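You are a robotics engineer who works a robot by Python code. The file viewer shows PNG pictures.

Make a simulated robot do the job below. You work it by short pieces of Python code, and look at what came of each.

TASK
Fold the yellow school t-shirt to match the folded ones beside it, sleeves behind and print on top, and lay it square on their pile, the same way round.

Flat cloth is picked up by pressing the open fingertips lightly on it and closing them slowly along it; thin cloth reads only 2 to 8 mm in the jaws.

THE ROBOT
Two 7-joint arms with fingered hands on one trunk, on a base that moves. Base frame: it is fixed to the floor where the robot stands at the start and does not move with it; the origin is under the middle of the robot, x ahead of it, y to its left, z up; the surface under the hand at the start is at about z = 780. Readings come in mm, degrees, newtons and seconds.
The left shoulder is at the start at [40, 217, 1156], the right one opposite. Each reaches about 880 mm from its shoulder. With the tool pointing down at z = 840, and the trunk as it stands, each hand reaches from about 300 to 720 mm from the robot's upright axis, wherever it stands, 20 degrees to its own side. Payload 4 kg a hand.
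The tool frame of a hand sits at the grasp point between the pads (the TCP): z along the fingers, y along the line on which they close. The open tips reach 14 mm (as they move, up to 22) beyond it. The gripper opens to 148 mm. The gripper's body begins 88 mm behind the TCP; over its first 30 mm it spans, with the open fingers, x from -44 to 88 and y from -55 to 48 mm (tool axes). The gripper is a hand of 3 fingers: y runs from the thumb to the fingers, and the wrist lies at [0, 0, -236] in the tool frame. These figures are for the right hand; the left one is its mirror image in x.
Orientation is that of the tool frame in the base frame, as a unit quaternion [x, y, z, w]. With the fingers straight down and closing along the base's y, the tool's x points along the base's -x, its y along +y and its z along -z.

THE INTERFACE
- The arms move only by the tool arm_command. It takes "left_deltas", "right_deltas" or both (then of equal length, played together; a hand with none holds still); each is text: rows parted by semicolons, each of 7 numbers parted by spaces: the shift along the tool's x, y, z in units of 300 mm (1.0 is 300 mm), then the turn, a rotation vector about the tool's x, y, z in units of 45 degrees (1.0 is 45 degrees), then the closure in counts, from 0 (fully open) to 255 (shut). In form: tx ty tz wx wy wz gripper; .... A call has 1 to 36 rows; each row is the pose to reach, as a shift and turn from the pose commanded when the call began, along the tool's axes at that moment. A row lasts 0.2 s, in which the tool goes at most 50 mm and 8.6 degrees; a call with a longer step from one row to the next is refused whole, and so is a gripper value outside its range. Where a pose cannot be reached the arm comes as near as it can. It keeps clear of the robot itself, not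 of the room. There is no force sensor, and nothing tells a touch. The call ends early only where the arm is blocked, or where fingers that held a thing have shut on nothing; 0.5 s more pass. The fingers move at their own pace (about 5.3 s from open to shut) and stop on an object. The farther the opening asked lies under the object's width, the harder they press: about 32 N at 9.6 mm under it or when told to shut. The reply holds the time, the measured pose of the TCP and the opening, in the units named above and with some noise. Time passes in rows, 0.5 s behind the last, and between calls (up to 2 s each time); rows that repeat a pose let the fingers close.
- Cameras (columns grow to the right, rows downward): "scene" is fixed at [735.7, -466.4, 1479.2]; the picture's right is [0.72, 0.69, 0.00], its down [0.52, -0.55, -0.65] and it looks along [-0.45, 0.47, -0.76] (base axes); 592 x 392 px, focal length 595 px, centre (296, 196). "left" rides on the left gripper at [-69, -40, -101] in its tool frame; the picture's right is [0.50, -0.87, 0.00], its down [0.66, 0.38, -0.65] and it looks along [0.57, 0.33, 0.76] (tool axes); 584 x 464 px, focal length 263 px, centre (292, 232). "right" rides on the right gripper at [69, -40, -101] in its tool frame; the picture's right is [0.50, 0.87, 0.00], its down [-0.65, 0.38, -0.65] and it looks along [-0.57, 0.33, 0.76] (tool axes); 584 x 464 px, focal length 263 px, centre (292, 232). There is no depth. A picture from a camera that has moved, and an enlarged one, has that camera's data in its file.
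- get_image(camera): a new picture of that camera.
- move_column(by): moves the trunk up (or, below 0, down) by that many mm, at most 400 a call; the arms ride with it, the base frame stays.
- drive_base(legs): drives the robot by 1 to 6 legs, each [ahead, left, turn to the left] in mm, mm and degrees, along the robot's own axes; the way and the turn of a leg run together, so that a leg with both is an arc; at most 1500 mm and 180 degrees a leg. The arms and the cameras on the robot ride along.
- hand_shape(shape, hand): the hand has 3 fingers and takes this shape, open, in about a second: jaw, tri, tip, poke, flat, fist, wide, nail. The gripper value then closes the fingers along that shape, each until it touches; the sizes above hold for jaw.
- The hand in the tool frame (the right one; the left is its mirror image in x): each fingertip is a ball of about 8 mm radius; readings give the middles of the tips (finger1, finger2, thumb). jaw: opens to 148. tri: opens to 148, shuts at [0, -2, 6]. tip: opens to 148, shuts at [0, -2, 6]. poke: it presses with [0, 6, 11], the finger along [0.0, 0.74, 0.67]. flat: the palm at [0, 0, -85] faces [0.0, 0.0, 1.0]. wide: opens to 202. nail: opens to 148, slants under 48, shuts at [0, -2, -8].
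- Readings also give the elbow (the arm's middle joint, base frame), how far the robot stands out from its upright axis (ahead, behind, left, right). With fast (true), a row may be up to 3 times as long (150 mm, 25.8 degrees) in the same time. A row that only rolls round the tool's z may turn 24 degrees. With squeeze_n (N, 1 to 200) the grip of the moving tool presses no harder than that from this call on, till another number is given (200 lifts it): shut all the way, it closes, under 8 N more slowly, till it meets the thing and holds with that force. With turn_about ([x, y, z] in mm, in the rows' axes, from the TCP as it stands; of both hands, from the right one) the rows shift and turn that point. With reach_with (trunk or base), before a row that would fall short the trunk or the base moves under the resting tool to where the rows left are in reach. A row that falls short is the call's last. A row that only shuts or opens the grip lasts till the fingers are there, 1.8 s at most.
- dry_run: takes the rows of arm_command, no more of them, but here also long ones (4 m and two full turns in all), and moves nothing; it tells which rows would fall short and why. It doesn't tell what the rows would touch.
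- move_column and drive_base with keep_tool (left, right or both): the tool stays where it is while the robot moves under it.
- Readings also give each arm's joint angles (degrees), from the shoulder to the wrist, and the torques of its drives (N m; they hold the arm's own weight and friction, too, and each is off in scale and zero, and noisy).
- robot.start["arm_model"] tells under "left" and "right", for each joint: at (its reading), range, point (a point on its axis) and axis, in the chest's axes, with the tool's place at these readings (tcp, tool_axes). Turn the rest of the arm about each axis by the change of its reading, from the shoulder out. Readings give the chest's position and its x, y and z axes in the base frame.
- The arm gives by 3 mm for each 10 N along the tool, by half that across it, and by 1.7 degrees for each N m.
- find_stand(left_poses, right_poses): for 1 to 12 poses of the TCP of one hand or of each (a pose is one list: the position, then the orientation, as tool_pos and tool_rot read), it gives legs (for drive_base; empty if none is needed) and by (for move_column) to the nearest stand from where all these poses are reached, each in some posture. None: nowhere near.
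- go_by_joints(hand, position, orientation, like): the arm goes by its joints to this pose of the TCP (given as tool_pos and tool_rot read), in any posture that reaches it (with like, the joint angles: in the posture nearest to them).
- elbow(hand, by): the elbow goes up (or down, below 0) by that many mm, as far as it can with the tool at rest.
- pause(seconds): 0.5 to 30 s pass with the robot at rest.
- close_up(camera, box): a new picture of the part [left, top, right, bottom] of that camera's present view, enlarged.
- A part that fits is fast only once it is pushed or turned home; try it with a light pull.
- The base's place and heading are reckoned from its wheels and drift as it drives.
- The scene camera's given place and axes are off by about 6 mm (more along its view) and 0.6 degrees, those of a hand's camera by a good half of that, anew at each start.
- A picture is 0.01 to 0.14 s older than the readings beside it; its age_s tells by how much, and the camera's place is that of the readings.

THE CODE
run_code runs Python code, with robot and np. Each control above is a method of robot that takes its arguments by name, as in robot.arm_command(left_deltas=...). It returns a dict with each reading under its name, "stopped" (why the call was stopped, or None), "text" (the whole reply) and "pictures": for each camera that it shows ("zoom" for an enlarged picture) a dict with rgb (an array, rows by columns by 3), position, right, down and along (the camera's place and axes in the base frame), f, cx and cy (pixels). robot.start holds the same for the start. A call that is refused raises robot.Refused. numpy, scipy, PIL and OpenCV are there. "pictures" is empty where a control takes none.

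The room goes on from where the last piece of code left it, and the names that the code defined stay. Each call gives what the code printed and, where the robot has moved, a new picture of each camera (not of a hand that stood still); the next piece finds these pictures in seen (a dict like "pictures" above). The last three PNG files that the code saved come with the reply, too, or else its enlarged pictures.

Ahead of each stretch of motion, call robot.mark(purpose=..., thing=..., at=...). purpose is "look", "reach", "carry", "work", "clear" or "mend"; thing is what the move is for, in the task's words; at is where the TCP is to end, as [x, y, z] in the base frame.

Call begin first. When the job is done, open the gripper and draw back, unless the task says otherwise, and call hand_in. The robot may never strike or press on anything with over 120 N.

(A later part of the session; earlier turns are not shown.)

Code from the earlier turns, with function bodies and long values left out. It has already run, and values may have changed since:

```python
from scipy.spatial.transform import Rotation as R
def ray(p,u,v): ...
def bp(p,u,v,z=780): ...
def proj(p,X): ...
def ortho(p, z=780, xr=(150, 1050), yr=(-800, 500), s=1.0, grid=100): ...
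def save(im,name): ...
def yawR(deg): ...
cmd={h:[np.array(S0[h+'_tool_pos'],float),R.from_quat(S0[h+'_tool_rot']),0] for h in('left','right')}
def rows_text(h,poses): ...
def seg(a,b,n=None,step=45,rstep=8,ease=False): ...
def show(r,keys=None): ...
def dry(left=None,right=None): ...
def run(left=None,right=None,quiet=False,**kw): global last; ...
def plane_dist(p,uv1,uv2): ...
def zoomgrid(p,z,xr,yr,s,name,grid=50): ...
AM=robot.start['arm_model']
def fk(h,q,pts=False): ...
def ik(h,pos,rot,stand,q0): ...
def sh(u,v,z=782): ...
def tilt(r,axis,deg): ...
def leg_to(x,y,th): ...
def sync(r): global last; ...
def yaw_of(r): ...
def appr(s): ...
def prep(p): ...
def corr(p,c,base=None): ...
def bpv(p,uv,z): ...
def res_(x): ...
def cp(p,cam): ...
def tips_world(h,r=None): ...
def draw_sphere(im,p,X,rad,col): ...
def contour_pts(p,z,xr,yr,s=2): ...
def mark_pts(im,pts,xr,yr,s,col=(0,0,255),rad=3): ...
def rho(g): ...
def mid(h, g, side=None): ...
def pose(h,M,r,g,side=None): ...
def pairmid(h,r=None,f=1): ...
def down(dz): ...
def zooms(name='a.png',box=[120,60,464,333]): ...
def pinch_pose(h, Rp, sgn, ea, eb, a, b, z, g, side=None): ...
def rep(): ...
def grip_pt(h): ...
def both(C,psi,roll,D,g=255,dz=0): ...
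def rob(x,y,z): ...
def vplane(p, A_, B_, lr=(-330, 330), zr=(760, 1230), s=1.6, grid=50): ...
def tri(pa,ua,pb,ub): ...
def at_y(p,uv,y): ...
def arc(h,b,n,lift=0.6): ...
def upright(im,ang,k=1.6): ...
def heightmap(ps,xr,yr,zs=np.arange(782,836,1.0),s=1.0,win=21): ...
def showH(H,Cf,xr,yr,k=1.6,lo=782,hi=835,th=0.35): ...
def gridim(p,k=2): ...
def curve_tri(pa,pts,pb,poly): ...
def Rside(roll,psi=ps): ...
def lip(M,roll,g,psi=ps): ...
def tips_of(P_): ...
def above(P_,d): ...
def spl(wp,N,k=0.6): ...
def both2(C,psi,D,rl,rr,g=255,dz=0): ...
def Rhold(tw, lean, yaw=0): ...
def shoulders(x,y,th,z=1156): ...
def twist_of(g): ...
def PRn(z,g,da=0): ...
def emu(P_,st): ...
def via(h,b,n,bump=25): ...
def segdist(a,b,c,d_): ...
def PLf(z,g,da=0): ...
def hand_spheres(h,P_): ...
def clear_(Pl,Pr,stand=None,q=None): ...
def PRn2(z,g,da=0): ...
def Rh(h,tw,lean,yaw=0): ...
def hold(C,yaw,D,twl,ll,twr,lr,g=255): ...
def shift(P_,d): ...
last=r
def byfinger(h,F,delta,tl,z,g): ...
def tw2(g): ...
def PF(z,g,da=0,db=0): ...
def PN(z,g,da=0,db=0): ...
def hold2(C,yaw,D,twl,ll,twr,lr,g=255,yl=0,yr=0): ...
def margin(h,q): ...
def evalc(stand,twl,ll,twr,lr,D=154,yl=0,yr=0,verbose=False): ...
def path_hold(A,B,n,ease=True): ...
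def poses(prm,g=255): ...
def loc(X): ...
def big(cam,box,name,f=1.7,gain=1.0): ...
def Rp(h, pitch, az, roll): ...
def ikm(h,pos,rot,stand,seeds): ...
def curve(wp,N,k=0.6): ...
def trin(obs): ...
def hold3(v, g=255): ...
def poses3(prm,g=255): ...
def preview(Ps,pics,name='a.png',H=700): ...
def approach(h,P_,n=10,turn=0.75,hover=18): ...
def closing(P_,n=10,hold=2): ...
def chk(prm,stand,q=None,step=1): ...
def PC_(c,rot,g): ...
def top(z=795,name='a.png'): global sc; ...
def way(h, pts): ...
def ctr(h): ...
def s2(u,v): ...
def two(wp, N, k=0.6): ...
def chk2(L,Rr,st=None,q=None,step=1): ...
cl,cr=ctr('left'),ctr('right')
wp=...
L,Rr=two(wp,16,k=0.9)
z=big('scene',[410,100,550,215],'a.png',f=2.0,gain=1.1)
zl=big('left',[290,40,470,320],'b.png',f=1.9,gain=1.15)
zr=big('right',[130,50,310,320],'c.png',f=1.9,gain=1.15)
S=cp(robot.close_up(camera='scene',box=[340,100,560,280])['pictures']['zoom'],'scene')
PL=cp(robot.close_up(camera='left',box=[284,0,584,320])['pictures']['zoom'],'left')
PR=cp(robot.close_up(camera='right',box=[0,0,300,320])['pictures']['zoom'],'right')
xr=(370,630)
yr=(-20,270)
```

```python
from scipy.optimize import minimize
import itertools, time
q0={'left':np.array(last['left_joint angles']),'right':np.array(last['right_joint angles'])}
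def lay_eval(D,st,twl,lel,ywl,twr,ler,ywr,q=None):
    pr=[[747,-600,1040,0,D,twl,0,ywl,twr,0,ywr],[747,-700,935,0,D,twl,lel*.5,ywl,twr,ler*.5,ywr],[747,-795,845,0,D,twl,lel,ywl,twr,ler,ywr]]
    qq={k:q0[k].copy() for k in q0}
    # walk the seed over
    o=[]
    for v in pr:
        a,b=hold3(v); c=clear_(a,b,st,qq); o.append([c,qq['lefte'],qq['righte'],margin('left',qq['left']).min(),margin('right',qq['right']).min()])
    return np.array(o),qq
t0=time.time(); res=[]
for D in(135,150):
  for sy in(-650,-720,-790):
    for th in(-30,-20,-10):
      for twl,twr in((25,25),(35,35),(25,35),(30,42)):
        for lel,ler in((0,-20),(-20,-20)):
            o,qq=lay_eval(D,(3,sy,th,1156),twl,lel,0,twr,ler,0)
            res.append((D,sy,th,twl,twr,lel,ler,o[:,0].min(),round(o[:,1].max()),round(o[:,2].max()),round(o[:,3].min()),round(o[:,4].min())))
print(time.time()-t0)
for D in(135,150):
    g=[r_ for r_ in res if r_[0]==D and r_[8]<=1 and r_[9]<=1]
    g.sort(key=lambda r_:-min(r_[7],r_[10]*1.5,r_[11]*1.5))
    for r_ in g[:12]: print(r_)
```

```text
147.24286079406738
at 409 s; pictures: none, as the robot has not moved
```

```python
g=sorted(res,key=lambda r_:r_[8]+r_[9])
for r_ in g[:25]: print(r_)
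print(AM['left']['range']); print(AM['right']['range'])
o,qq=lay_eval(135,(3,-720,-20,1156),35,0,0,35,-20,0); print(o.round(),qq)
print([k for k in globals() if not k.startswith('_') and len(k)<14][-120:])
```

```text
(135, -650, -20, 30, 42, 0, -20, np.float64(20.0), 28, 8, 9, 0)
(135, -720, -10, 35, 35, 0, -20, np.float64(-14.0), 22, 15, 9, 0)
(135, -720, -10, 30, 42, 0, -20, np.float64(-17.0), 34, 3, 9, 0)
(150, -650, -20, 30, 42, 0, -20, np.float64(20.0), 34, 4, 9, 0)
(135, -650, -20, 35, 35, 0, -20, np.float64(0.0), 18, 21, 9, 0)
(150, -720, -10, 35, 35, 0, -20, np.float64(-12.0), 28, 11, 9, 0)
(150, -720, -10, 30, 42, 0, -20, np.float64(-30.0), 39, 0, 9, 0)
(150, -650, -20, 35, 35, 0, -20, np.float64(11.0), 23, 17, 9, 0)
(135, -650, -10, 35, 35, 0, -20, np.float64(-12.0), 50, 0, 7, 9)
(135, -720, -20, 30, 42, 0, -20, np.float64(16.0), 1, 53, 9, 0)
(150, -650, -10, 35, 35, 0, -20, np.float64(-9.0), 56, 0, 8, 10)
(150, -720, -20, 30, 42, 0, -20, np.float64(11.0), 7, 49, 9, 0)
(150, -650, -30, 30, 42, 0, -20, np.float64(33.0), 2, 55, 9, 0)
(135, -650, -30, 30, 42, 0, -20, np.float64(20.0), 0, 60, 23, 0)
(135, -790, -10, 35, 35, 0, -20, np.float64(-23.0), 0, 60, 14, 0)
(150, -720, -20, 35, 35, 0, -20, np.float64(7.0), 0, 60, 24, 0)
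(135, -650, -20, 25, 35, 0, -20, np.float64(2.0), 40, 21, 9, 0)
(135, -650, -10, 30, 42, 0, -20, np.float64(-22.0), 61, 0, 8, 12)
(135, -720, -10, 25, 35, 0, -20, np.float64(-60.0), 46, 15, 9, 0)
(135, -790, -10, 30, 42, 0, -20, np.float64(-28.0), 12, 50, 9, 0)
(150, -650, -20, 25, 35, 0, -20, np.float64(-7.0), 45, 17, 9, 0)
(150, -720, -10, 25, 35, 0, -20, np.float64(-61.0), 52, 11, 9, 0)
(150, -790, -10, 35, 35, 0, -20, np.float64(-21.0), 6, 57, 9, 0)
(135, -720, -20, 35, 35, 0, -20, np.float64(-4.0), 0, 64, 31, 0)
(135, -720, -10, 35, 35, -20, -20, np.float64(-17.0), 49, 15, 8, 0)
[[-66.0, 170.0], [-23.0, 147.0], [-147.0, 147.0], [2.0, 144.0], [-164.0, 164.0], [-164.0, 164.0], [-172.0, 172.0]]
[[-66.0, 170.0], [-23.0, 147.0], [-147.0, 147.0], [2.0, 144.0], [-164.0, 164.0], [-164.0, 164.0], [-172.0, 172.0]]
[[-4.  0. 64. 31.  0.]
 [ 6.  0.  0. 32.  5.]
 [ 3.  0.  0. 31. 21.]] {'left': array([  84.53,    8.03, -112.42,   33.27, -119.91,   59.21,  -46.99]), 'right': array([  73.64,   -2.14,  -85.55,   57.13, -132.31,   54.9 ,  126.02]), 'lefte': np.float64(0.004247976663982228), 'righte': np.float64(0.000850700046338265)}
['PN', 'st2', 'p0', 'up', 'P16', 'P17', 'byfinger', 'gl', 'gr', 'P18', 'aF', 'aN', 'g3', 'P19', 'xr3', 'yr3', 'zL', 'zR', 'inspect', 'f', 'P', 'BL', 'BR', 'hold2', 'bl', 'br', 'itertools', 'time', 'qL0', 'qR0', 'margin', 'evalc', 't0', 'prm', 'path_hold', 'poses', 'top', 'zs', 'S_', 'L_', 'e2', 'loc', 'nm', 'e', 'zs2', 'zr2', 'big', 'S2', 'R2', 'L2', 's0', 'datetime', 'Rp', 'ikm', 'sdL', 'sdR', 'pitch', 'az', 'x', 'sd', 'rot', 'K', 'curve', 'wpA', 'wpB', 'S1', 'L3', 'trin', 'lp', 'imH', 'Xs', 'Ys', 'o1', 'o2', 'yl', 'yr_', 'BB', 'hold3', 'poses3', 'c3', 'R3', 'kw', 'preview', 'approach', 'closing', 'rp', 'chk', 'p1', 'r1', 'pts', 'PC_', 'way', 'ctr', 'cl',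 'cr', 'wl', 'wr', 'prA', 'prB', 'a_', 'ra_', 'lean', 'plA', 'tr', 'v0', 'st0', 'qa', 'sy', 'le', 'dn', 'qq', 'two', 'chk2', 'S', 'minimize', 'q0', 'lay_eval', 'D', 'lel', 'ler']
at 409 s; pictures: none, as the robot has not moved
```

```python
AX={h:np.array(AM[h]['axis'])/np.linalg.norm(AM[h]['axis'],axis=1)[:,None] for h in AM if h in('left','right')}
PT={h:np.array(AM[h]['point']) for h in AX}; AT={h:np.array(AM[h]['at']) for h in AX}; RG={h:np.array(AM[h]['range']) for h in AX}
def skew(a): return np.array([[0,-a[2],a[1]],[a[2],0,-a[0]],[-a[1],a[0],0]])
KK={h:np.array([skew(a) for a in AX[h]]) for h in AX}; K2={h:KK[h]@KK[h] for h in AX}
TC={h:np.array(AM[h]['tcp']) for h in AX}; TA={h:np.array(AM[h]['tool_axes']).T for h in AX}
def ffk(h,q):
    t=np.radians(q-AT[h]); Rs=np.eye(3)+np.sin(t)[:,None,None]*KK[h]+(1-np.cos(t))[:,None,None]*K2[h]
    Rm=np.eye(3); p=np.zeros(3); P=np.empty((7,3)); A=np.empty((7,3))
    for i in range(7):
        P[i]=Rm@PT[h][i]+p; A[i]=Rm@AX[h][i]; Rm=Rm@Rs[i]; p=P[i]-Rm@PT[h][i]
    return Rm@TC[h]+p,Rm@TA[h],P,A
def fik(h,pos,rot,st,q0,it=25):
    c,s_=np.cos(np.radians(st[2])),np.sin(np.radians(st[2])); Rb=np.array([[c,-s_,0],[s_,c,0],[0,0,1]]); o=np.array([st[0],st[1],st[3]])
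    pc=Rb.T@(np.array(pos)-o)-[7,0,0]; Rc=Rb.T@rot.as_matrix(); q=np.array(q0,float); lo,hi=RG[h][:,0],RG[h][:,1]
    for k in range(it):
        p,Rt,P,A=ffk(h,q); E=Rc@Rt.T; w=0.5*np.array([E[2,1]-E[1,2],E[0,2]-E[2,0],E[1,0]-E[0,1]])
        e=np.r_[pc-p,300*w]; n=np.linalg.norm(e)
        if n<0.2 and k>1: break
        J=np.vstack([np.cross(A,p-P).T,300*A.T])*np.pi/180
        W=np.clip(np.minimum(q-lo,hi-q)/15,0.05,1)
        JW=J*W; dq=W*(J.T@np.linalg.solve(JW@J.T+0.05*np.eye(6),e))
        m=np.abs(dq).max()
        if m>15: dq*=15/m
        q=np.clip(q+dq,lo,hi)
    return q,n,[Rb@(k+[7,0,0])+o for k in(P[1],P[3],P[5])]
HS={}
def hsph(h,P_):
    key=(h,int(P_[2]))
    if key not in HS: HS[key]=hand_spheres(h,[np.zeros(3),R.identity(),int(P_[2])])
    a,r_=HS[key]; return P_[0]+P_[1].apply(a),r_
T12=np.linspace(0,1,12)[:,None]; RR=np.interp(T12[:,0],[0,.3,.35,.6,.7,1],[46,44,32,32,50,58])
def fclear(Pl,Pr,st,q):
    S_={};out={}
    for h,P_ in(('left',Pl),('right',Pr)):
        a,ra=hsph(h,P_); qq,e,K=fik(h,P_[0],P_[1],st,q[h]); out[h]=qq; out[h+'e']=e
        S_[h]=(np.vstack([a,K[2]+(K[1]-K[2])*T12]),np.r_[ra,RR])
    (a,ra),(b,rb)=S_['left'],S_['right']
    c=(np.linalg.norm(a[:,None]-b[None],axis=2)-ra[:,None]-rb[None]).min()
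    return c,out
def best_pose(C,D,st,x0,q,ly=0,pen=0.03,yws=(0,0)):
    def f(x):
        a,b=hold3([*C,ly,D,x[0],x[1],yws[0],x[2],x[3],yws[1]]); c,o=fclear(a,b,st,q)
        ml=margin('left',o['left']).copy(); mr=margin('right',o['right']).copy(); ml[3]-=10; mr[3]-=10
        f.o=(c,o,ml.min(),mr.min())
        sm=np.array([c*0.7,ml.min(),mr.min(),25]); sv=-np.log(np.exp(-sm/3).sum())*3
        return -sv+o['lefte']+o['righte']+pen*np.abs(x).sum()
    s=minimize(f,x0,method='Nelder-Mead',options=dict(maxfev=120,initial_simplex=np.vstack([x0,np.array(x0)+8*np.eye(4)]),xatol=1,fatol=.3)); f(s.x)
    return s.x,-s.fun,f.o
qs={'left':np.array([85,15,-112,45,-115,62,-47.]),'right':np.array([76,0,-88,60,-130,60,126.])}
t0=time.time()
for D in(138,):
  for sy in(-640,-700,-760):
    for th in(-28,-20,-12):
        st=(5,sy,th,1156); row=[]
        for C,x0 in(([747,-608,1005],[25,0,33,-18]),([747,-792,848],[32,10,35,-10])):
            x,sv,(c,o,ml,mr)=best_pose(C,D,st,np.array(x0,float),qs); row.append((x.round().astype(int).tolist(),round(c),round(ml),round(mr),round(o['lefte']+o['righte'])))
        print(D,sy,th,row)
print(time.time()-t0)
```

```text
138 -640 -28 [([17, 0, 48, -62], 62, 29, 11, 0), ([27, 33, 52, -35], 56, 34, 25, 0)]
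138 -640 -20 [([29, 15, 42, -61], 53, 41, 21, 0), ([39, 67, 38, -20], 43, 31, 31, 0)]
138 -640 -12 [([29, 26, 34, -54], 50, 35, 30, 0), ([45, 51, 29, -48], 33, 22, 43, 0)]
138 -700 -28 [([12, 12, 46, -68], 66, 27, 3, 0), ([28, 8, 52, -44], 47, 33, 21, 0)]
138 -700 -20 [([20, 0, 41, -65], 59, 27, 13, 0), ([29, 33, 37, -40], 46, 32, 29, 0)]
138 -700 -12 [([26, 24, 35, -61], 55, 30, 24, 0), ([40, 52, 35, -40], 43, 29, 40, 0)]
138 -760 -28 [([10, 25, 45, -85], 69, 19, 0, 34), ([25, 0, 54, -69], 57, 33, 16, 0)]
138 -760 -20 [([20, 0, 42, -72], 59, 32, 5, 0), ([27, 26, 45, -49], 55, 34, 25, 0)]
138 -760 -12 [([25, 6, 37, -66], 53, 26, 16, 0), ([36, 33, 37, -51], 45, 33, 35, 0)]
7.561538934707642
at 409 s; pictures: none, as the robot has not moved
```

```python
def best_pose(C,D,st,x0,q,ly=0,yws=(0,0),tgt=(0,0,0,0),mc=14,mm=10):
    def f(x):
        a,b=hold3([*C,ly,D,x[0],x[1],yws[0],x[2],x[3],yws[1]]); c,o=fclear(a,b,st,q)
        ml=margin('left',o['left']).copy(); mr=margin('right',o['right']).copy(); ml[3]-=12; mr[3]-=12
        f.o=(c,o,ml.min(),mr.min())
        return max(0,mc-c)**2*.5+max(0,mm-ml.min())**2*.5+max(0,mm-mr.min())**2*.5+20*(o['lefte']+o['righte']>1)*(o['lefte']+o['righte'])**.5+((x-np.array(tgt))**2).sum()/100
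    s=minimize(f,x0,method='Nelder-Mead',options=dict(maxfev=250,initial_simplex=np.vstack([x0,np.array(x0)+8*np.eye(4)]),xatol=.7,fatol=.1)); f(s.x)
    return s.x,s.fun,f.o
out=[]
for D in(138,):
 for cz in(1080,1156,1230):
  for sy in(-600,-660,-720):
    for th in(-28,-20,-12):
        st=(5,sy,th,cz); row=[]; tot=0
        for C,x0 in(([747,-608,1005],[25,10,40,-45]),([747,-792,848],[35,30,40,-30])):
            x,sv,(c,o,ml,mr)=best_pose(C,D,st,np.array(x0,float),qs); tot+=sv; row.append((x.round().astype(int).tolist(),round(c),round(ml),round(mr),round(o['lefte']+o['righte'])))
        out.append((round(tot),D,cz,sy,th,row))
for o in sorted(out,key=lambda o:o[0])[:14]: print(o)
```

```text
(42, 138, 1080, -660, -20, [([21, 5, 34, -30], 36, 10, 9, 0), ([25, 23, 19, -1], 14, 10, 10, 0)])
(43, 138, 1080, -600, -20, [([24, 7, 29, -19], 24, 10, 9, 0), ([28, 36, 16, -10], 13, 10, 10, 0)])
(43, 138, 1156, -660, -20, [([18, 3, 32, -29], 40, 10, 9, 0), ([27, 28, 20, -6], 13, 10, 12, 0)])
(44, 138, 1080, -720, -12, [([26, 4, 29, -29], 22, 10, 9, 0), ([27, 31, 11, -13], 13, 10, 14, 0)])
(48, 138, 1080, -660, -12, [([27, 10, 22, -22], 14, 10, 10, 0), ([31, 38, 11, -19], 13, 10, 22, 0)])
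(48, 138, 1156, -600, -28, [([13, 6, 40, -29], 57, 10, 8, 0), ([28, 20, 27, -7], 14, 10, 10, 0)])
(48, 138, 1156, -720, -12, [([23, 2, 27, -28], 26, 10, 9, 0), ([31, 28, 16, -26], 14, 10, 25, 0)])
(49, 138, 1080, -600, -28, [([17, 5, 42, -29], 51, 10, 8, 0), ([26, 19, 25, -11], 17, 10, 10, 0)])
(50, 138, 1156, -600, -20, [([23, 9, 24, -23], 24, 22, 9, 0), ([33, 39, 19, -18], 14, 9, 13, 0)])
(54, 138, 1156, -660, -12, [([25, 7, 24, -15], 19, 10, 9, 0), ([36, 40, 16, -26], 13, 9, 30, 0)])
(55, 138, 1156, -720, -20, [([15, 6, 37, -44], 56, 12, 7, 0), ([26, 10, 23, -11], 15, 10, 10, 0)])
(56, 138, 1080, -720, -20, [([19, 2, 38, -45], 49, 10, 7, 0), ([24, 9, 21, -10], 18, 10, 10, 0)])
(56, 138, 1230, -660, -20, [([17, 2, 33, -29], 42, 10, 9, 0), ([34, 33, 23, -23], 14, 10, 12, 0)])
(58, 138, 1230, -600, -28, [([13, 3, 40, -30], 57, 10, 8, 0), ([32, 28, 32, -10], 14, 10, 10, 0)])
at 409 s; pictures: none, as the robot has not moved
```

```python
for nm,p,pts in(('far',zl,[(420,105),(405,150),(385,258),(338,408),(352,282)]),('near',zr,[(545,55),(625,150),(700,245),(730,310),(745,420),(760,450)])):
    for u in pts: print(nm,u,bp(p,*u,786).round(),bp(p,*u,800).round())
print(trin([(zl,(420,105)),(z,(980,672))]), trin([(zl,(352,282)),(z,(958,563))]))
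PLp=way('left',[[577,192,796,0,9,5,166]])[0]; PRp=way('right',[[431,192,796,0,-9,5,166]])[0]
print(tips_of(PLp).round(),tips_of(PRp).round())
print(chk2([PLp],[PRp]))
preview([PLp,PRp],[zl,zr],'a.png',H=640); preview([PLp,PRp],[z],'b.png',H=780)
```

```text
far (420, 105) [607. 194. 786.] [610. 195. 800.]
far (405, 150) [602. 199. 786.] [606. 200. 800.]
far (385, 258) [586. 211. 786.] [591. 210. 800.]
far (338, 408) [562. 234. 786.] [569. 232. 800.]
far (352, 282) [585. 219. 786.] [590. 217. 800.]
near (545, 55) [403. 170. 786.] [399. 172. 800.]
near (625, 150) [409. 187. 786.] [405. 188. 800.]
near (700, 245) [418. 206. 786.] [413. 205. 800.]
near (730, 310) [426. 217. 786.] [421. 215. 800.]
near (745, 420) [447. 232. 786.] [440. 229. 800.]
near (760, 450) [452. 238. 786.] [444. 235. 800.]
(array([606.3, 194.4, 792.7]), [2.4, 2.4]) (array([586.3, 218.2, 793.9]), [1.8, 1.8])
[[548. 209. 799.]
 [606. 208. 790.]
 [577. 159. 799.]] [[402. 208. 790.]
 [460. 209. 799.]
 [431. 159. 799.]]
([(32, 0, 0, 36, 13)], {'left': array([  87.6 ,   27.58, -110.99,   72.27,  -97.4 ,   81.82,  -57.82]), 'right': array([  82.59,   -9.41, -105.22,   89.7 , -135.92,   96.25,  147.45]), 'lefte': np.float64(0.0017153409622813318), 'righte': np.float64(0.0007485417616703743)})
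at 409 s; pictures: a.png, b.png
```

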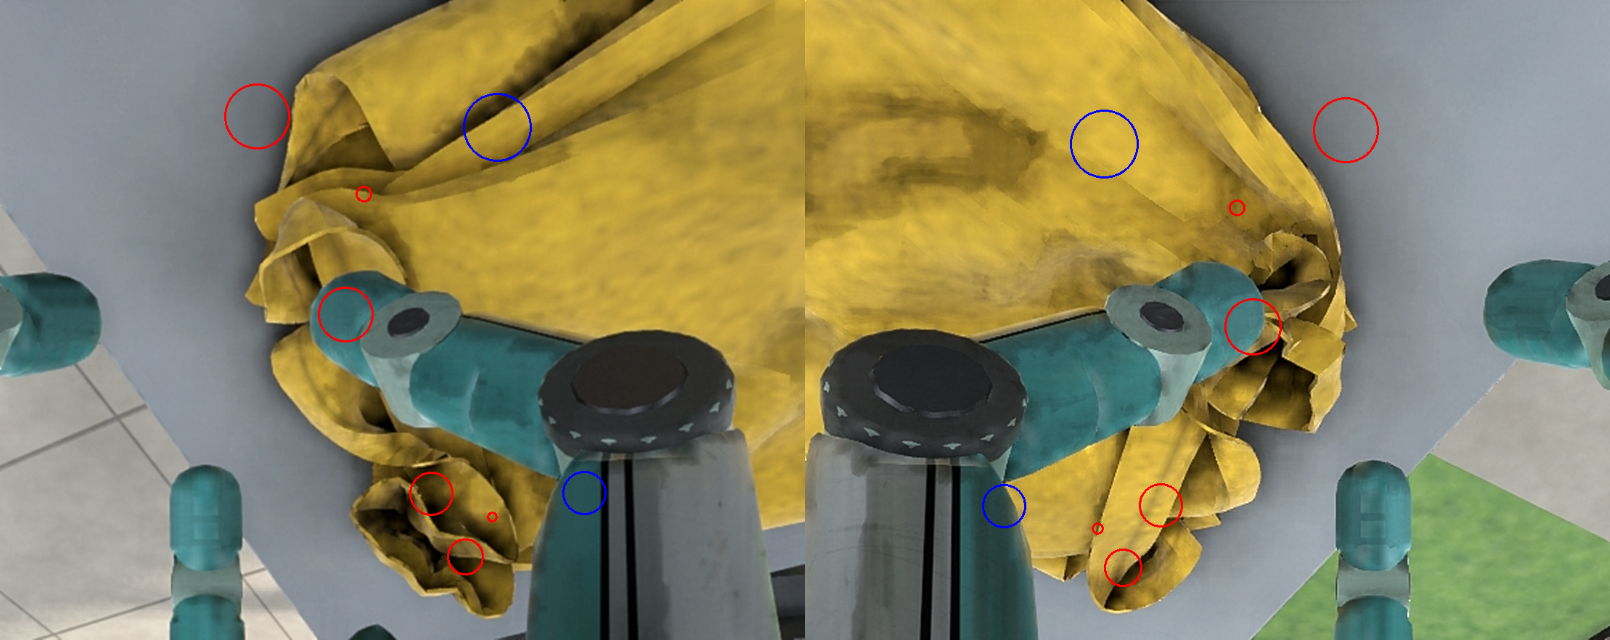

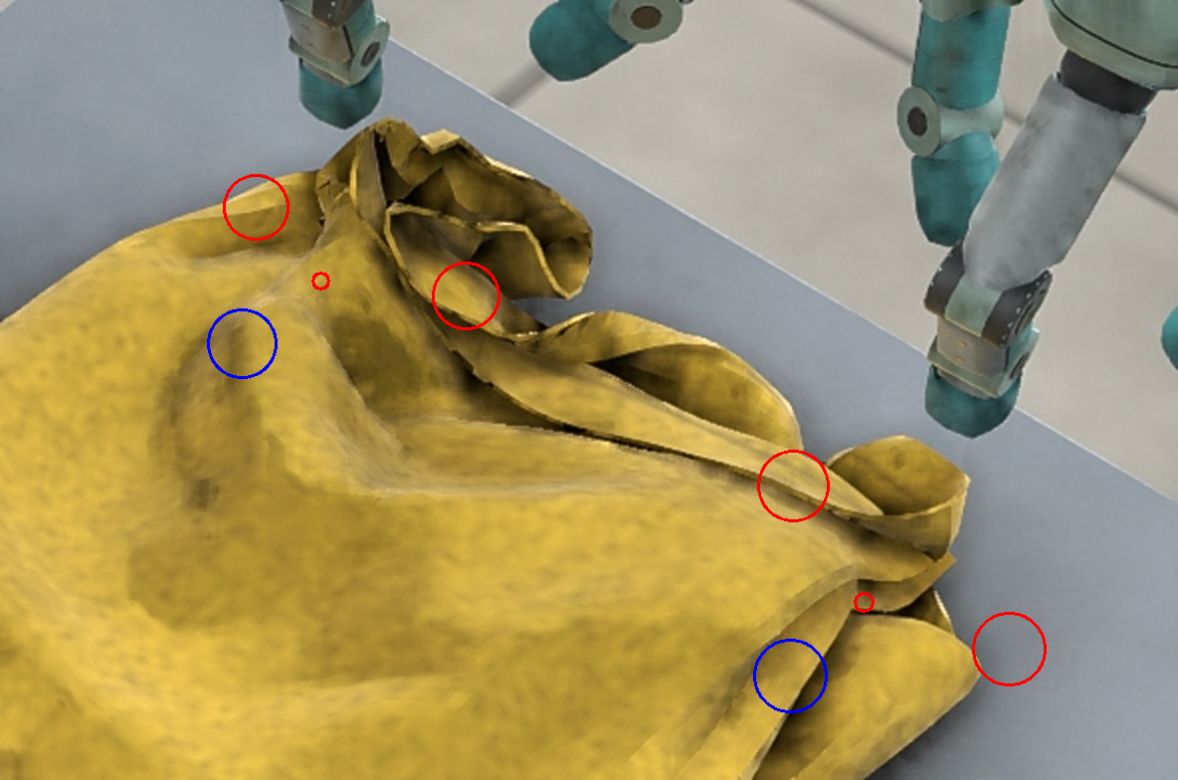

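```python
zc=dict(z); zc['position']=np.array(z['position'])+[3,0.5,0]
for nm,ob in(('loop',[(zc,(392,212)),(zl,(705,772))]),('kink',[(zc,(525,230)),(zl,(570,675))]),('end',[(zc,(575,297)),(zl,(520,660))]),('outer',[(zc,(595,245)),(zl,(487,705)),(zr,(705,597))]),('top',[(zc,(390,122)),(zl,(680,848))]),('tab',[(zc,(440,140)),(zl,(625,815))]),('neck',[(zc,(535,340)),(zl,(605,630))]),('farcurl',[(zc,(972,480)),(zl,(365,370))])):
    print(nm,trin(ob))
Sc=dict(S); Sc['position']=np.array(S['position'])+[3,0.5,0]
H,Cf=heightmap([Sc,PL,PR],(380,630),(60,260),zs=np.arange(782,845,1.0),win=15)
save(showH(H,Cf,(380,630),(60,260),k=3.4,hi=840),'a.png')
```

```text
loop (array([445.8, 193.2, 826.7]), [0.1, 0.1])
kink (array([471.2, 216.5, 812.1]), [6.8, 6.8])
end (array([482.3, 223.3, 802.8]), [0.2, 0.2])
outer (array([478.1, 236.9, 809.3]), [1.7, 1.5, 2.7])
top (array([433.7, 206.2, 838. ]), [0.2, 0.2])
tab (array([442.8, 215.6, 830.9]), [0.9, 0.9])
neck (array([484.8, 201.3, 806.1]), [0.0, 0.0])
farcurl (array([582.1, 220.5, 817.4]), [0.5, 0.5])
at 409 s; pictures: a.png
```

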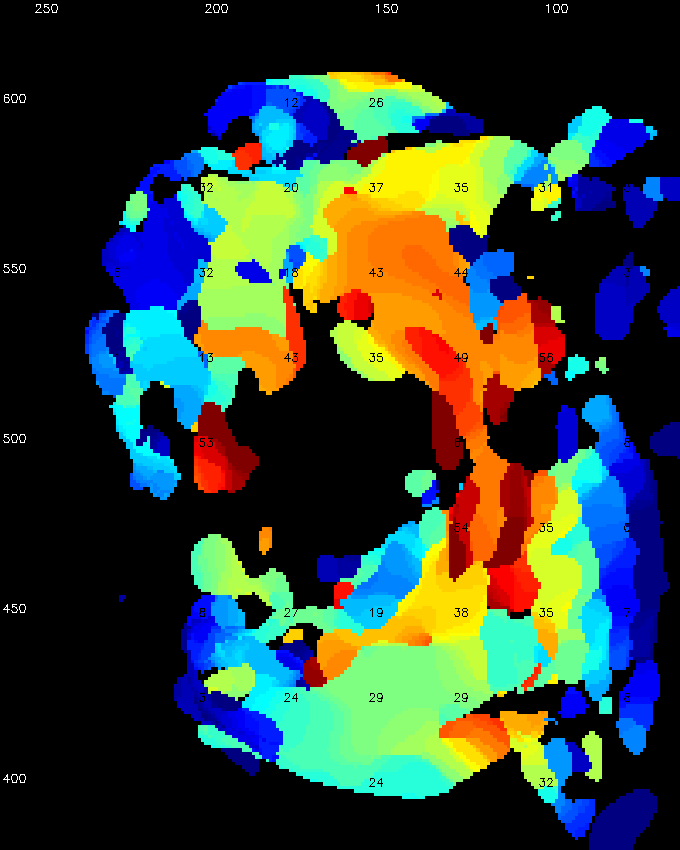

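```python
cl,cr=ctr('left'),ctr('right')
wp=[[*cl,0,0,0,168,*cr,0,0,0,168],
    [577,212,848,0,5,3,167, 430,207,850,-6,-5,4,165],
    [576,196,830,0,9,5,166, 432,193,832,-10,-8,6.5,163],
    [575,194,810,0,9,5,166, 433,191,810,-10,-8,6.5,163],
    [575,194,795,0,9,5,166, 434,191,795,-10,-8,6.5,163]]
L,Rr=two(wp,9,k=0.5)
print(chk2(L,Rr,step=2)[0]); print(tips_of(L[-1]).round(),tips_of(Rr[-1]).round())
d=dry(L,Rr)
robot.mark(purpose='reach',thing='folded yellow t-shirt',at=[505,192,801])
r=run(L,Rr)
for h in('left','right'):
    print(h,cmd[h][0].round(1),(np.array(r[h+'_tool_pos'])+R.from_quat(r[h+'_tool_rot']).apply(r[h+'_fingertips'])).round(1),r[h+'_fingertips'],r[h+'_joint torques'])
z=big('scene',[400,90,570,230],'a.png',f=2.0,gain=1.1)
zl=big('left',[160,90,440,330],'b.png',f=1.7,gain=1.15)
zr=big('right',[150,90,430,330],'c.png',f=1.7,gain=1.15)
```

```text
[(23, 0, 0, 32, 11), (23, 0, 0, 34, 12), (26, 0, 0, 35, 12), (24, 0, 0, 35, 12), (23, 0, 0, 35, 12)]
[[546. 211. 798.]
 [604. 210. 789.]
 [575. 161. 798.]] [[408. 213. 789.]
 [466. 203. 798.]
 [428. 157. 798.]]
every row is in reach
left fingertips at the last pose, as now bent (base frame): [[602.0, 212.0, 789.0], [547.0, 213.0, 797.0], [575.0, 163.0, 798.0]]
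right fingertips at the last pose, as now bent (base frame): [[409.0, 214.0, 789.0], [465.0, 204.0, 798.0], [429.0, 160.0, 798.0]]
time_s 411.6
left_tool_pos [575.9, 195.9, 801.3]
left_tool_rot [0.002, 0.996, -0.045, -0.079]
left_gripper_width 50.5
left_joint angles [88.8, 29.7, -111.6, 76.5, -97.7, 80.6, -55.0]
right_tool_pos [433.4, 192.8, 801.3]
right_tool_rot [0.083, 0.992, -0.051, 0.074]
right_gripper_width 51.3
right_joint angles [82.8, -10.9, -104.7, 88.4, -136.2, 99.1, 155.8]
chest position [6.7, 176.1, 1155.3]
left [575.9 194.5 800.9] [[603.  211.8 789.5]
 [546.4 211.6 798.4]
 [575.1 161.7 798.9]] [[-28.4, 16.8, 5.9], [28.8, 16.0, 6.1], [0.0, -33.8, 5.5]] [25.81, 0.19, 3.55, 0.26, -0.07, -0.09, 0.04]
right [433.2 191.7 800.9] [[407.4 213.3 788.5]
 [466.6 204.2 798.4]
 [428.2 158.5 798.5]] [[30.6, 16.8, 6.7], [-30.1, 17.2, 6.1], [0.1, -34.3, 5.9]] [14.45, -0.37, 5.76, 0.22, -0.09, -0.04, -0.03]
at 412 s; pictures: scene, right, left, a.png, b.png, c.png
```

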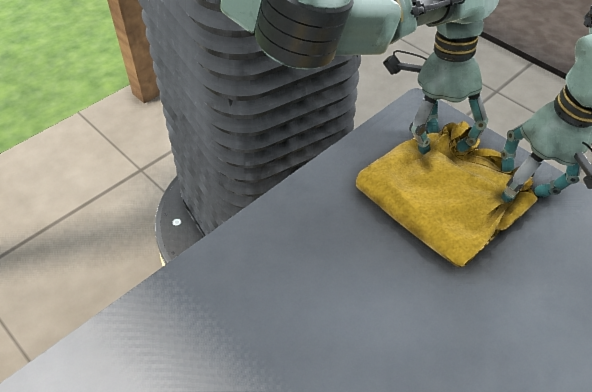

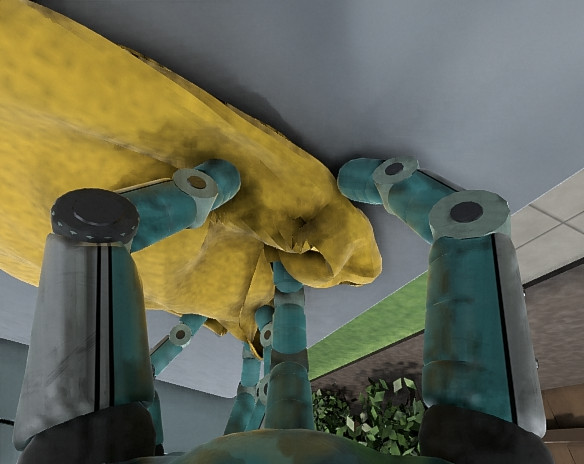

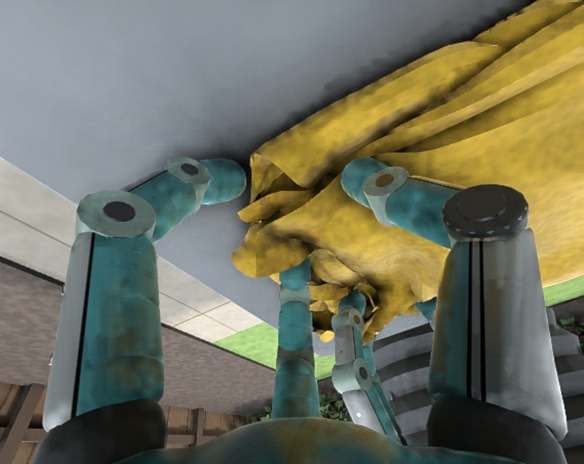

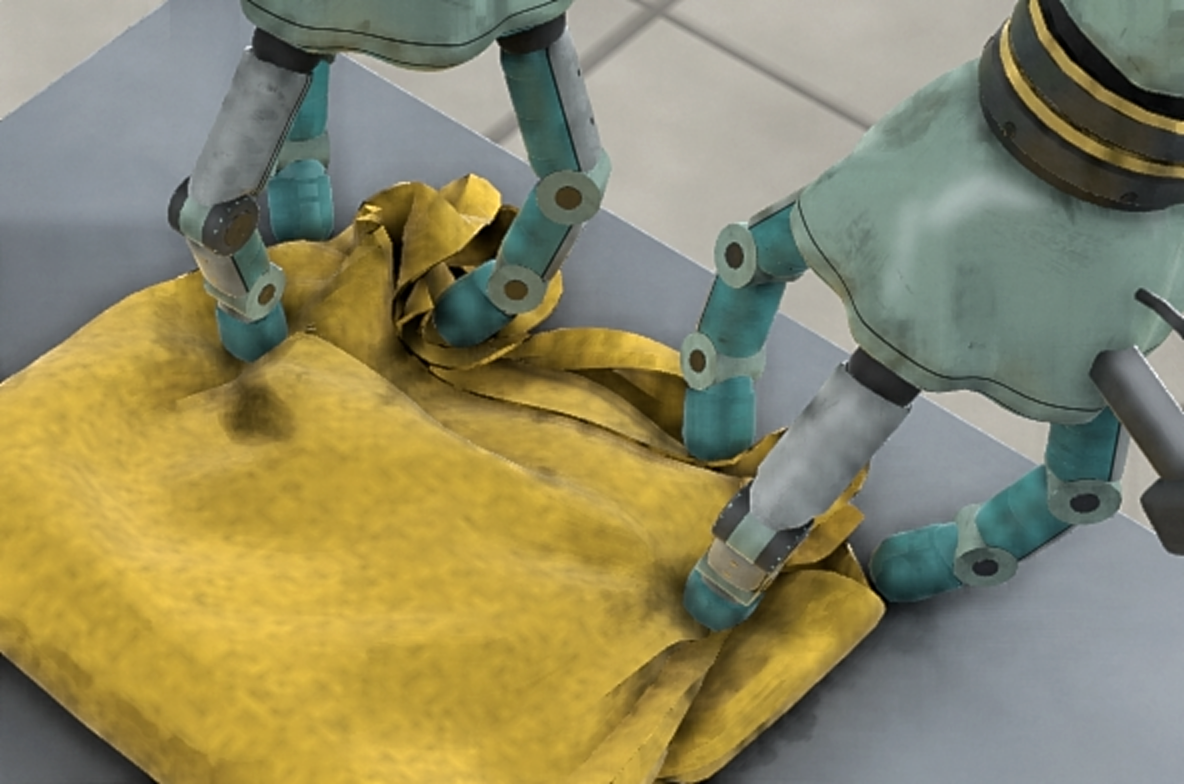

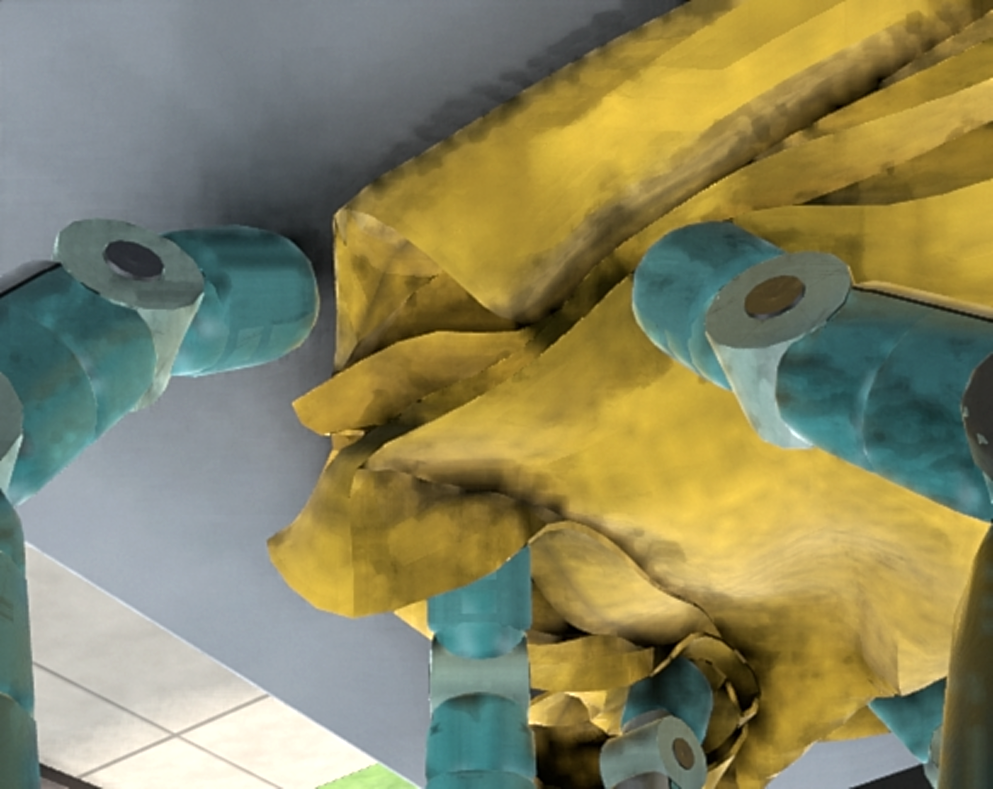

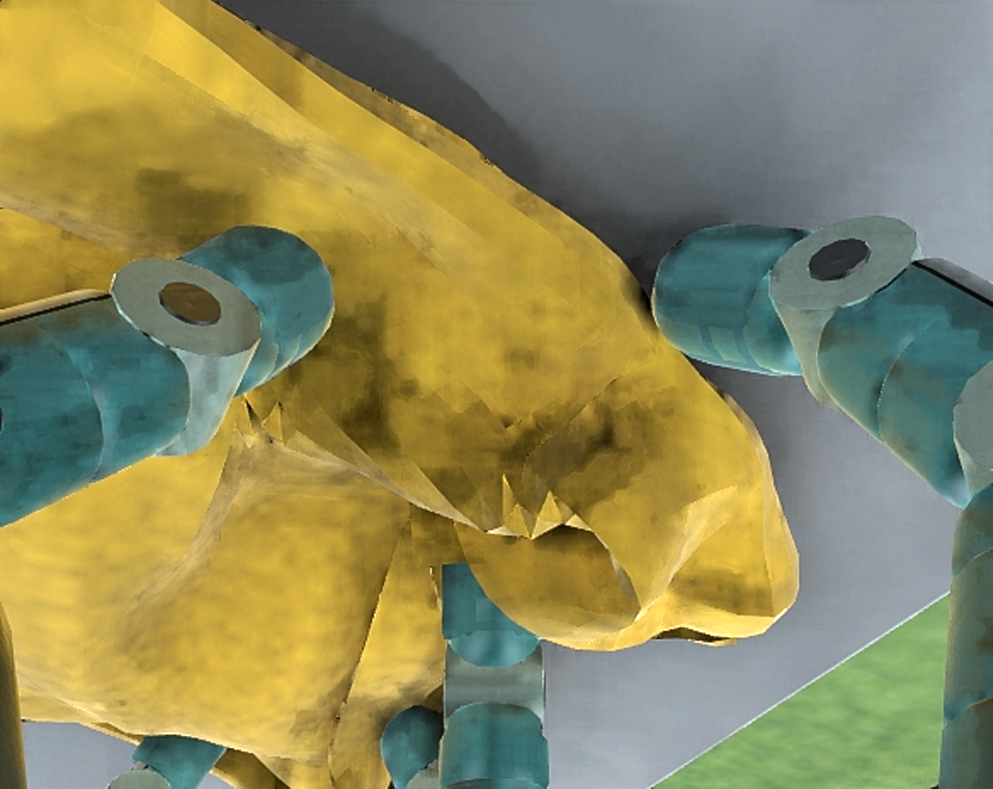

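```python
gs=np.linspace(0,1,11)[1:]
L=[];Rr=[]
for u in gs:
    k=np.interp(u,[0,.2,1],[1,.5,.3]); zc_=np.interp(u,[0,.2,.6,1],[795,791.3,790,789.5]); ug=np.interp(u,[0,.1,1],[0,.03,1])
    L+=way('left',[[575-2*u,194,zc_,0,9*k,5*k,166+89*ug]]); Rr+=way('right',[[434+4*u,191,zc_,-10,-8*k,6.5*k,163+92*ug]])
L+=[L[-1]]*3; Rr+=[Rr[-1]]*3
print(chk2(L,Rr,step=3)[0])
robot.mark(purpose='reach',thing='folded yellow t-shirt',at=[505,192,796])
r=run(L,Rr)
def tipsnow(r):
    for h in('left','right'):
        print(h,cmd[h][0].round(1),(np.array(r[h+'_tool_pos'])+R.from_quat(r[h+'_tool_rot']).apply(r[h+'_fingertips'])).round(1).tolist(),r[h+'_fingertips'],r[h+'_joint torques'])
tipsnow(r)
z=big('scene',[400,90,570,230],'a.png',f=2.0,gain=1.1)
zl=big('left',[160,90,440,330],'b.png',f=1.7,gain=1.15)
zr=big('right',[150,90,430,330],'c.png',f=1.7,gain=1.15)
```

```text
[(18, 0, 0, 34, 13), (19, 0, 0, 33, 14), (22, 0, 0, 33, 14), (24, 0, 0, 33, 14), (24, 0, 0, 33, 14)]
time_s 414.3
left_tool_pos [573.1, 194.8, 797.6]
left_tool_rot [0.001, 1.0, -0.018, -0.024]
left_gripper_width 22.0
left_joint angles [90.1, 29.5, -113.8, 83.0, -105.1, 77.3, -44.5]
right_tool_pos [437.4, 193.2, 800.2]
right_tool_rot [0.088, 0.996, -0.015, 0.025]
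right_gripper_width 16.7
right_joint angles [80.7, -8.7, -101.3, 84.3, -131.0, 97.0, 149.8]
chest position [4.9, 175.8, 1155.3]
left [573.3 194.2 795.5] [[580.3, 197.5, 796.7], [564.3, 197.7, 796.5], [573.6, 183.2, 796.7]] [[-7.2, 2.7, 0.5], [8.7, 2.9, 1.4], [-0.6, -11.6, 1.3]] [23.68, -0.02, 2.57, 0.25, -0.3, -0.11, 0.16]
right [437.7 191.2 795.5] [[431.4, 196.8, 798.1], [451.4, 196.9, 797.8], [436.1, 183.0, 797.9]] [[6.6, 2.5, 1.7], [-13.0, 6.2, 2.9], [-0.4, -10.2, 2.6]] [12.66, 0.62, 2.82, 0.65, 0.04, -0.26, -0.02]
at 416 s; pictures: scene, right, left, a.png, b.png, c.png
```

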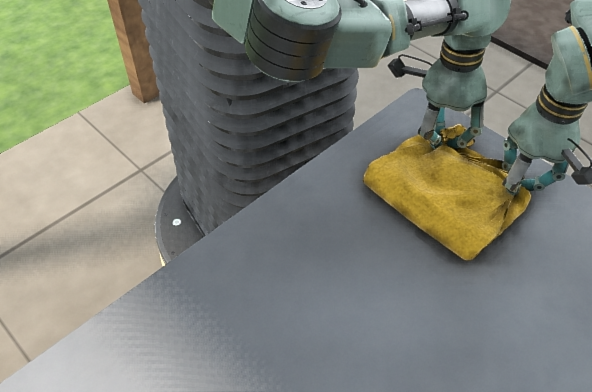

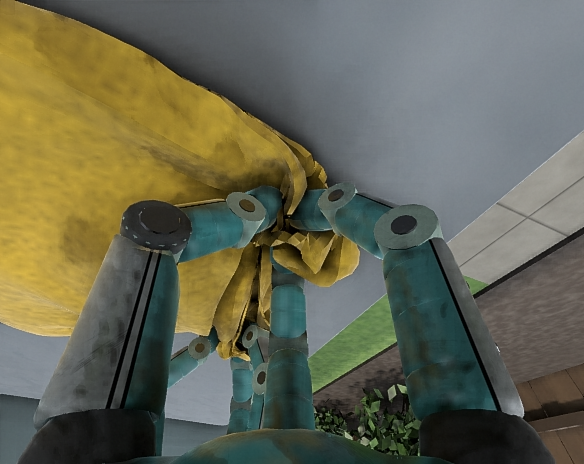

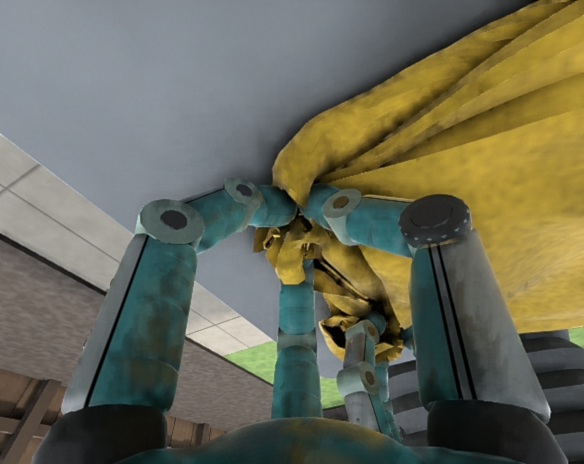

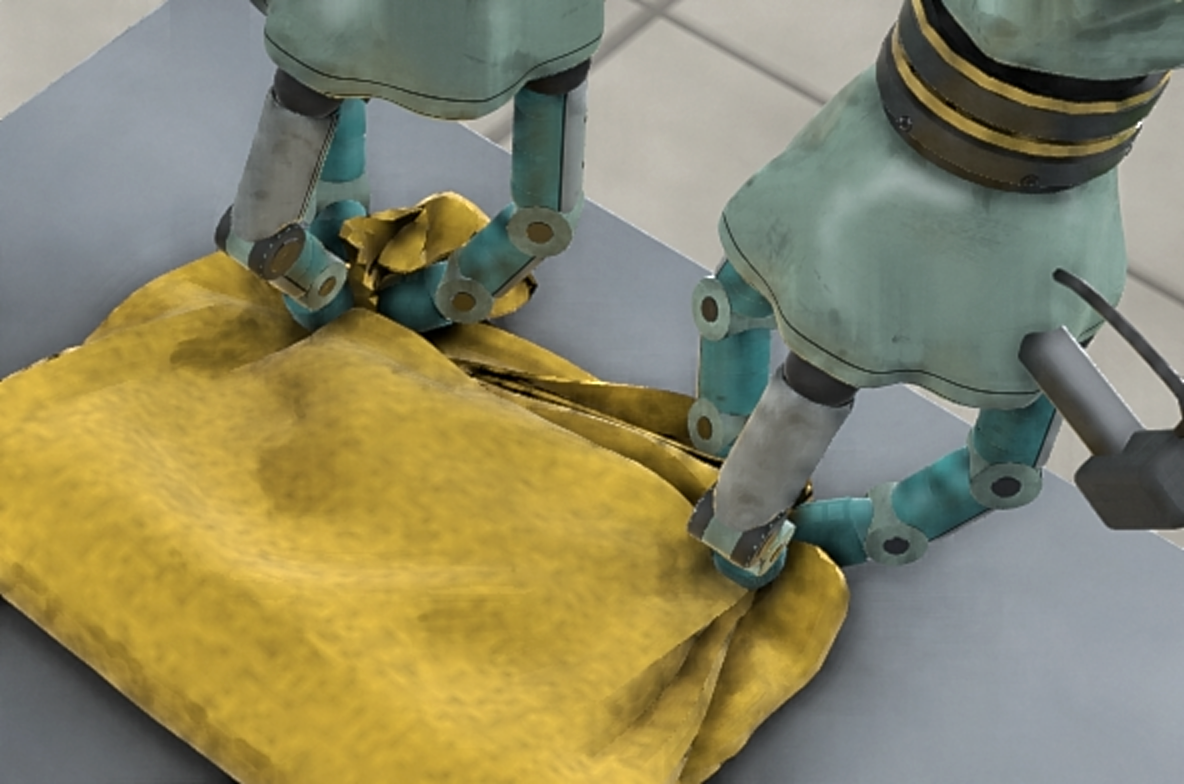

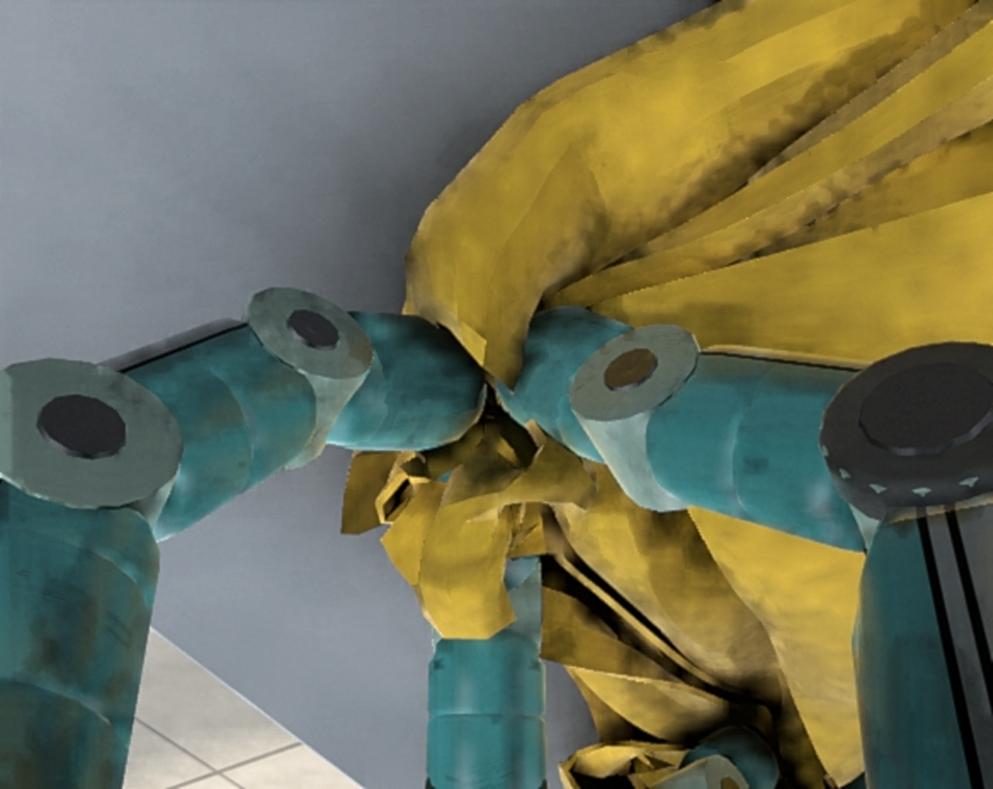

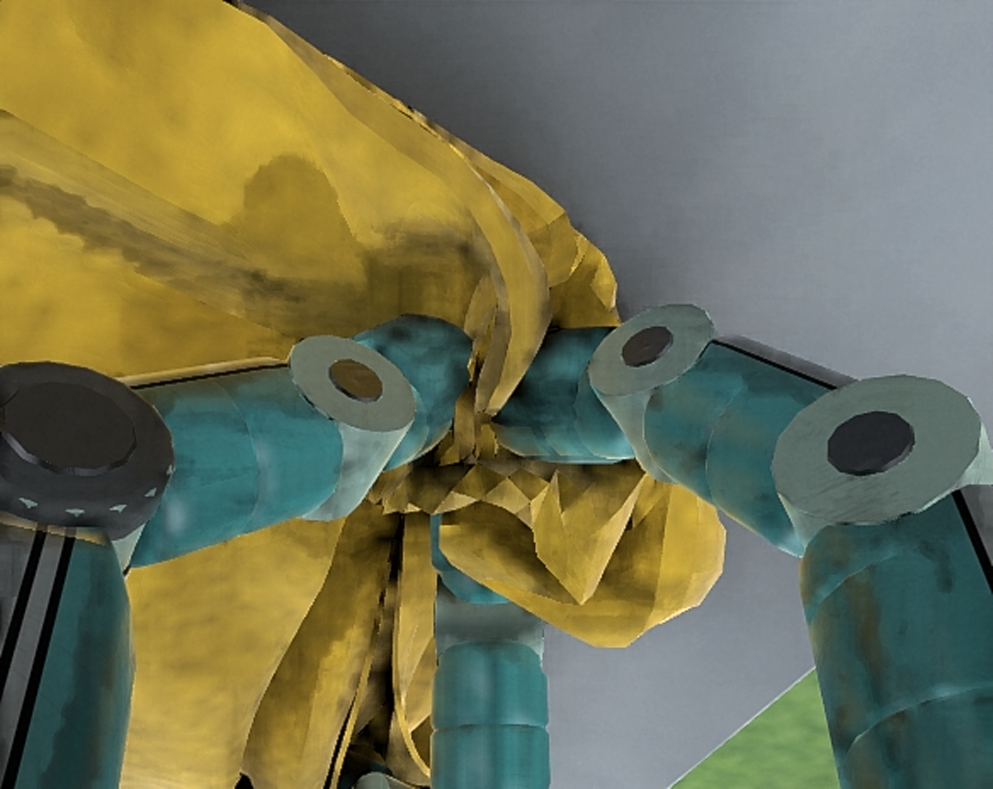

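```python
cl,cr=ctr('left'),ctr('right')
wp=[[*cl,0,2.7,1.5,255,*cr,-10,-2.4,2,255],
    [573,192,815,0,2,1,255, 438,190,815,-9,-2,1,255],
    [573,185,848,0,1,0,255, 438,183,848,-7,-2,0,255]]
L,Rr=two(wp,7,k=0.6)
robot.mark(purpose='carry',thing='folded yellow t-shirt',at=[505,184,854])
r=run(L,Rr); tipsnow(r)
z=big('scene',[350,70,570,280],'a.png',f=1.7,gain=1.1)
zl=big('left',[160,60,460,360],'b.png',f=1.7,gain=1.2)
zr=big('right',[130,60,430,360],'c.png',f=1.7,gain=1.2)
```

```text
time_s 418.0
left_tool_pos [573.3, 186.7, 853.1]
left_tool_rot [0.001, 1.0, -0.002, -0.01]
left_gripper_width 20.9
left_joint angles [97.0, 28.8, -114.1, 86.9, -105.3, 82.8, -42.7]
right_tool_pos [437.9, 184.2, 853.1]
right_tool_rot [0.062, 0.998, 0.001, 0.018]
right_gripper_width 16.3
right_joint angles [86.1, -5.6, -97.4, 89.3, -126.8, 99.4, 146.2]
chest position [7.1, 175.8, 1155.2]
left [573.1 185.  854. ] [[580.5, 189.4, 852.4], [563.8, 190.3, 851.4], [573.9, 175.1, 851.8]] [[-7.2, 2.7, 0.5], [9.5, 3.6, 1.9], [-0.6, -11.6, 1.3]] [29.51, -0.66, 3.78, -0.41, -0.29, -0.23, 0.15]
right [437.8 183.  854. ] [[431.7, 187.5, 851.2], [449.9, 187.6, 850.2], [437.1, 174.0, 850.5]] [[6.6, 2.5, 1.7], [-11.4, 4.8, 3.3], [-0.4, -10.2, 2.6]] [16.82, 1.04, 6.94, 1.1, 0.19, 0.06, 0.0]
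at 418 s; pictures: scene, right, left, a.png, b.png, c.png
```

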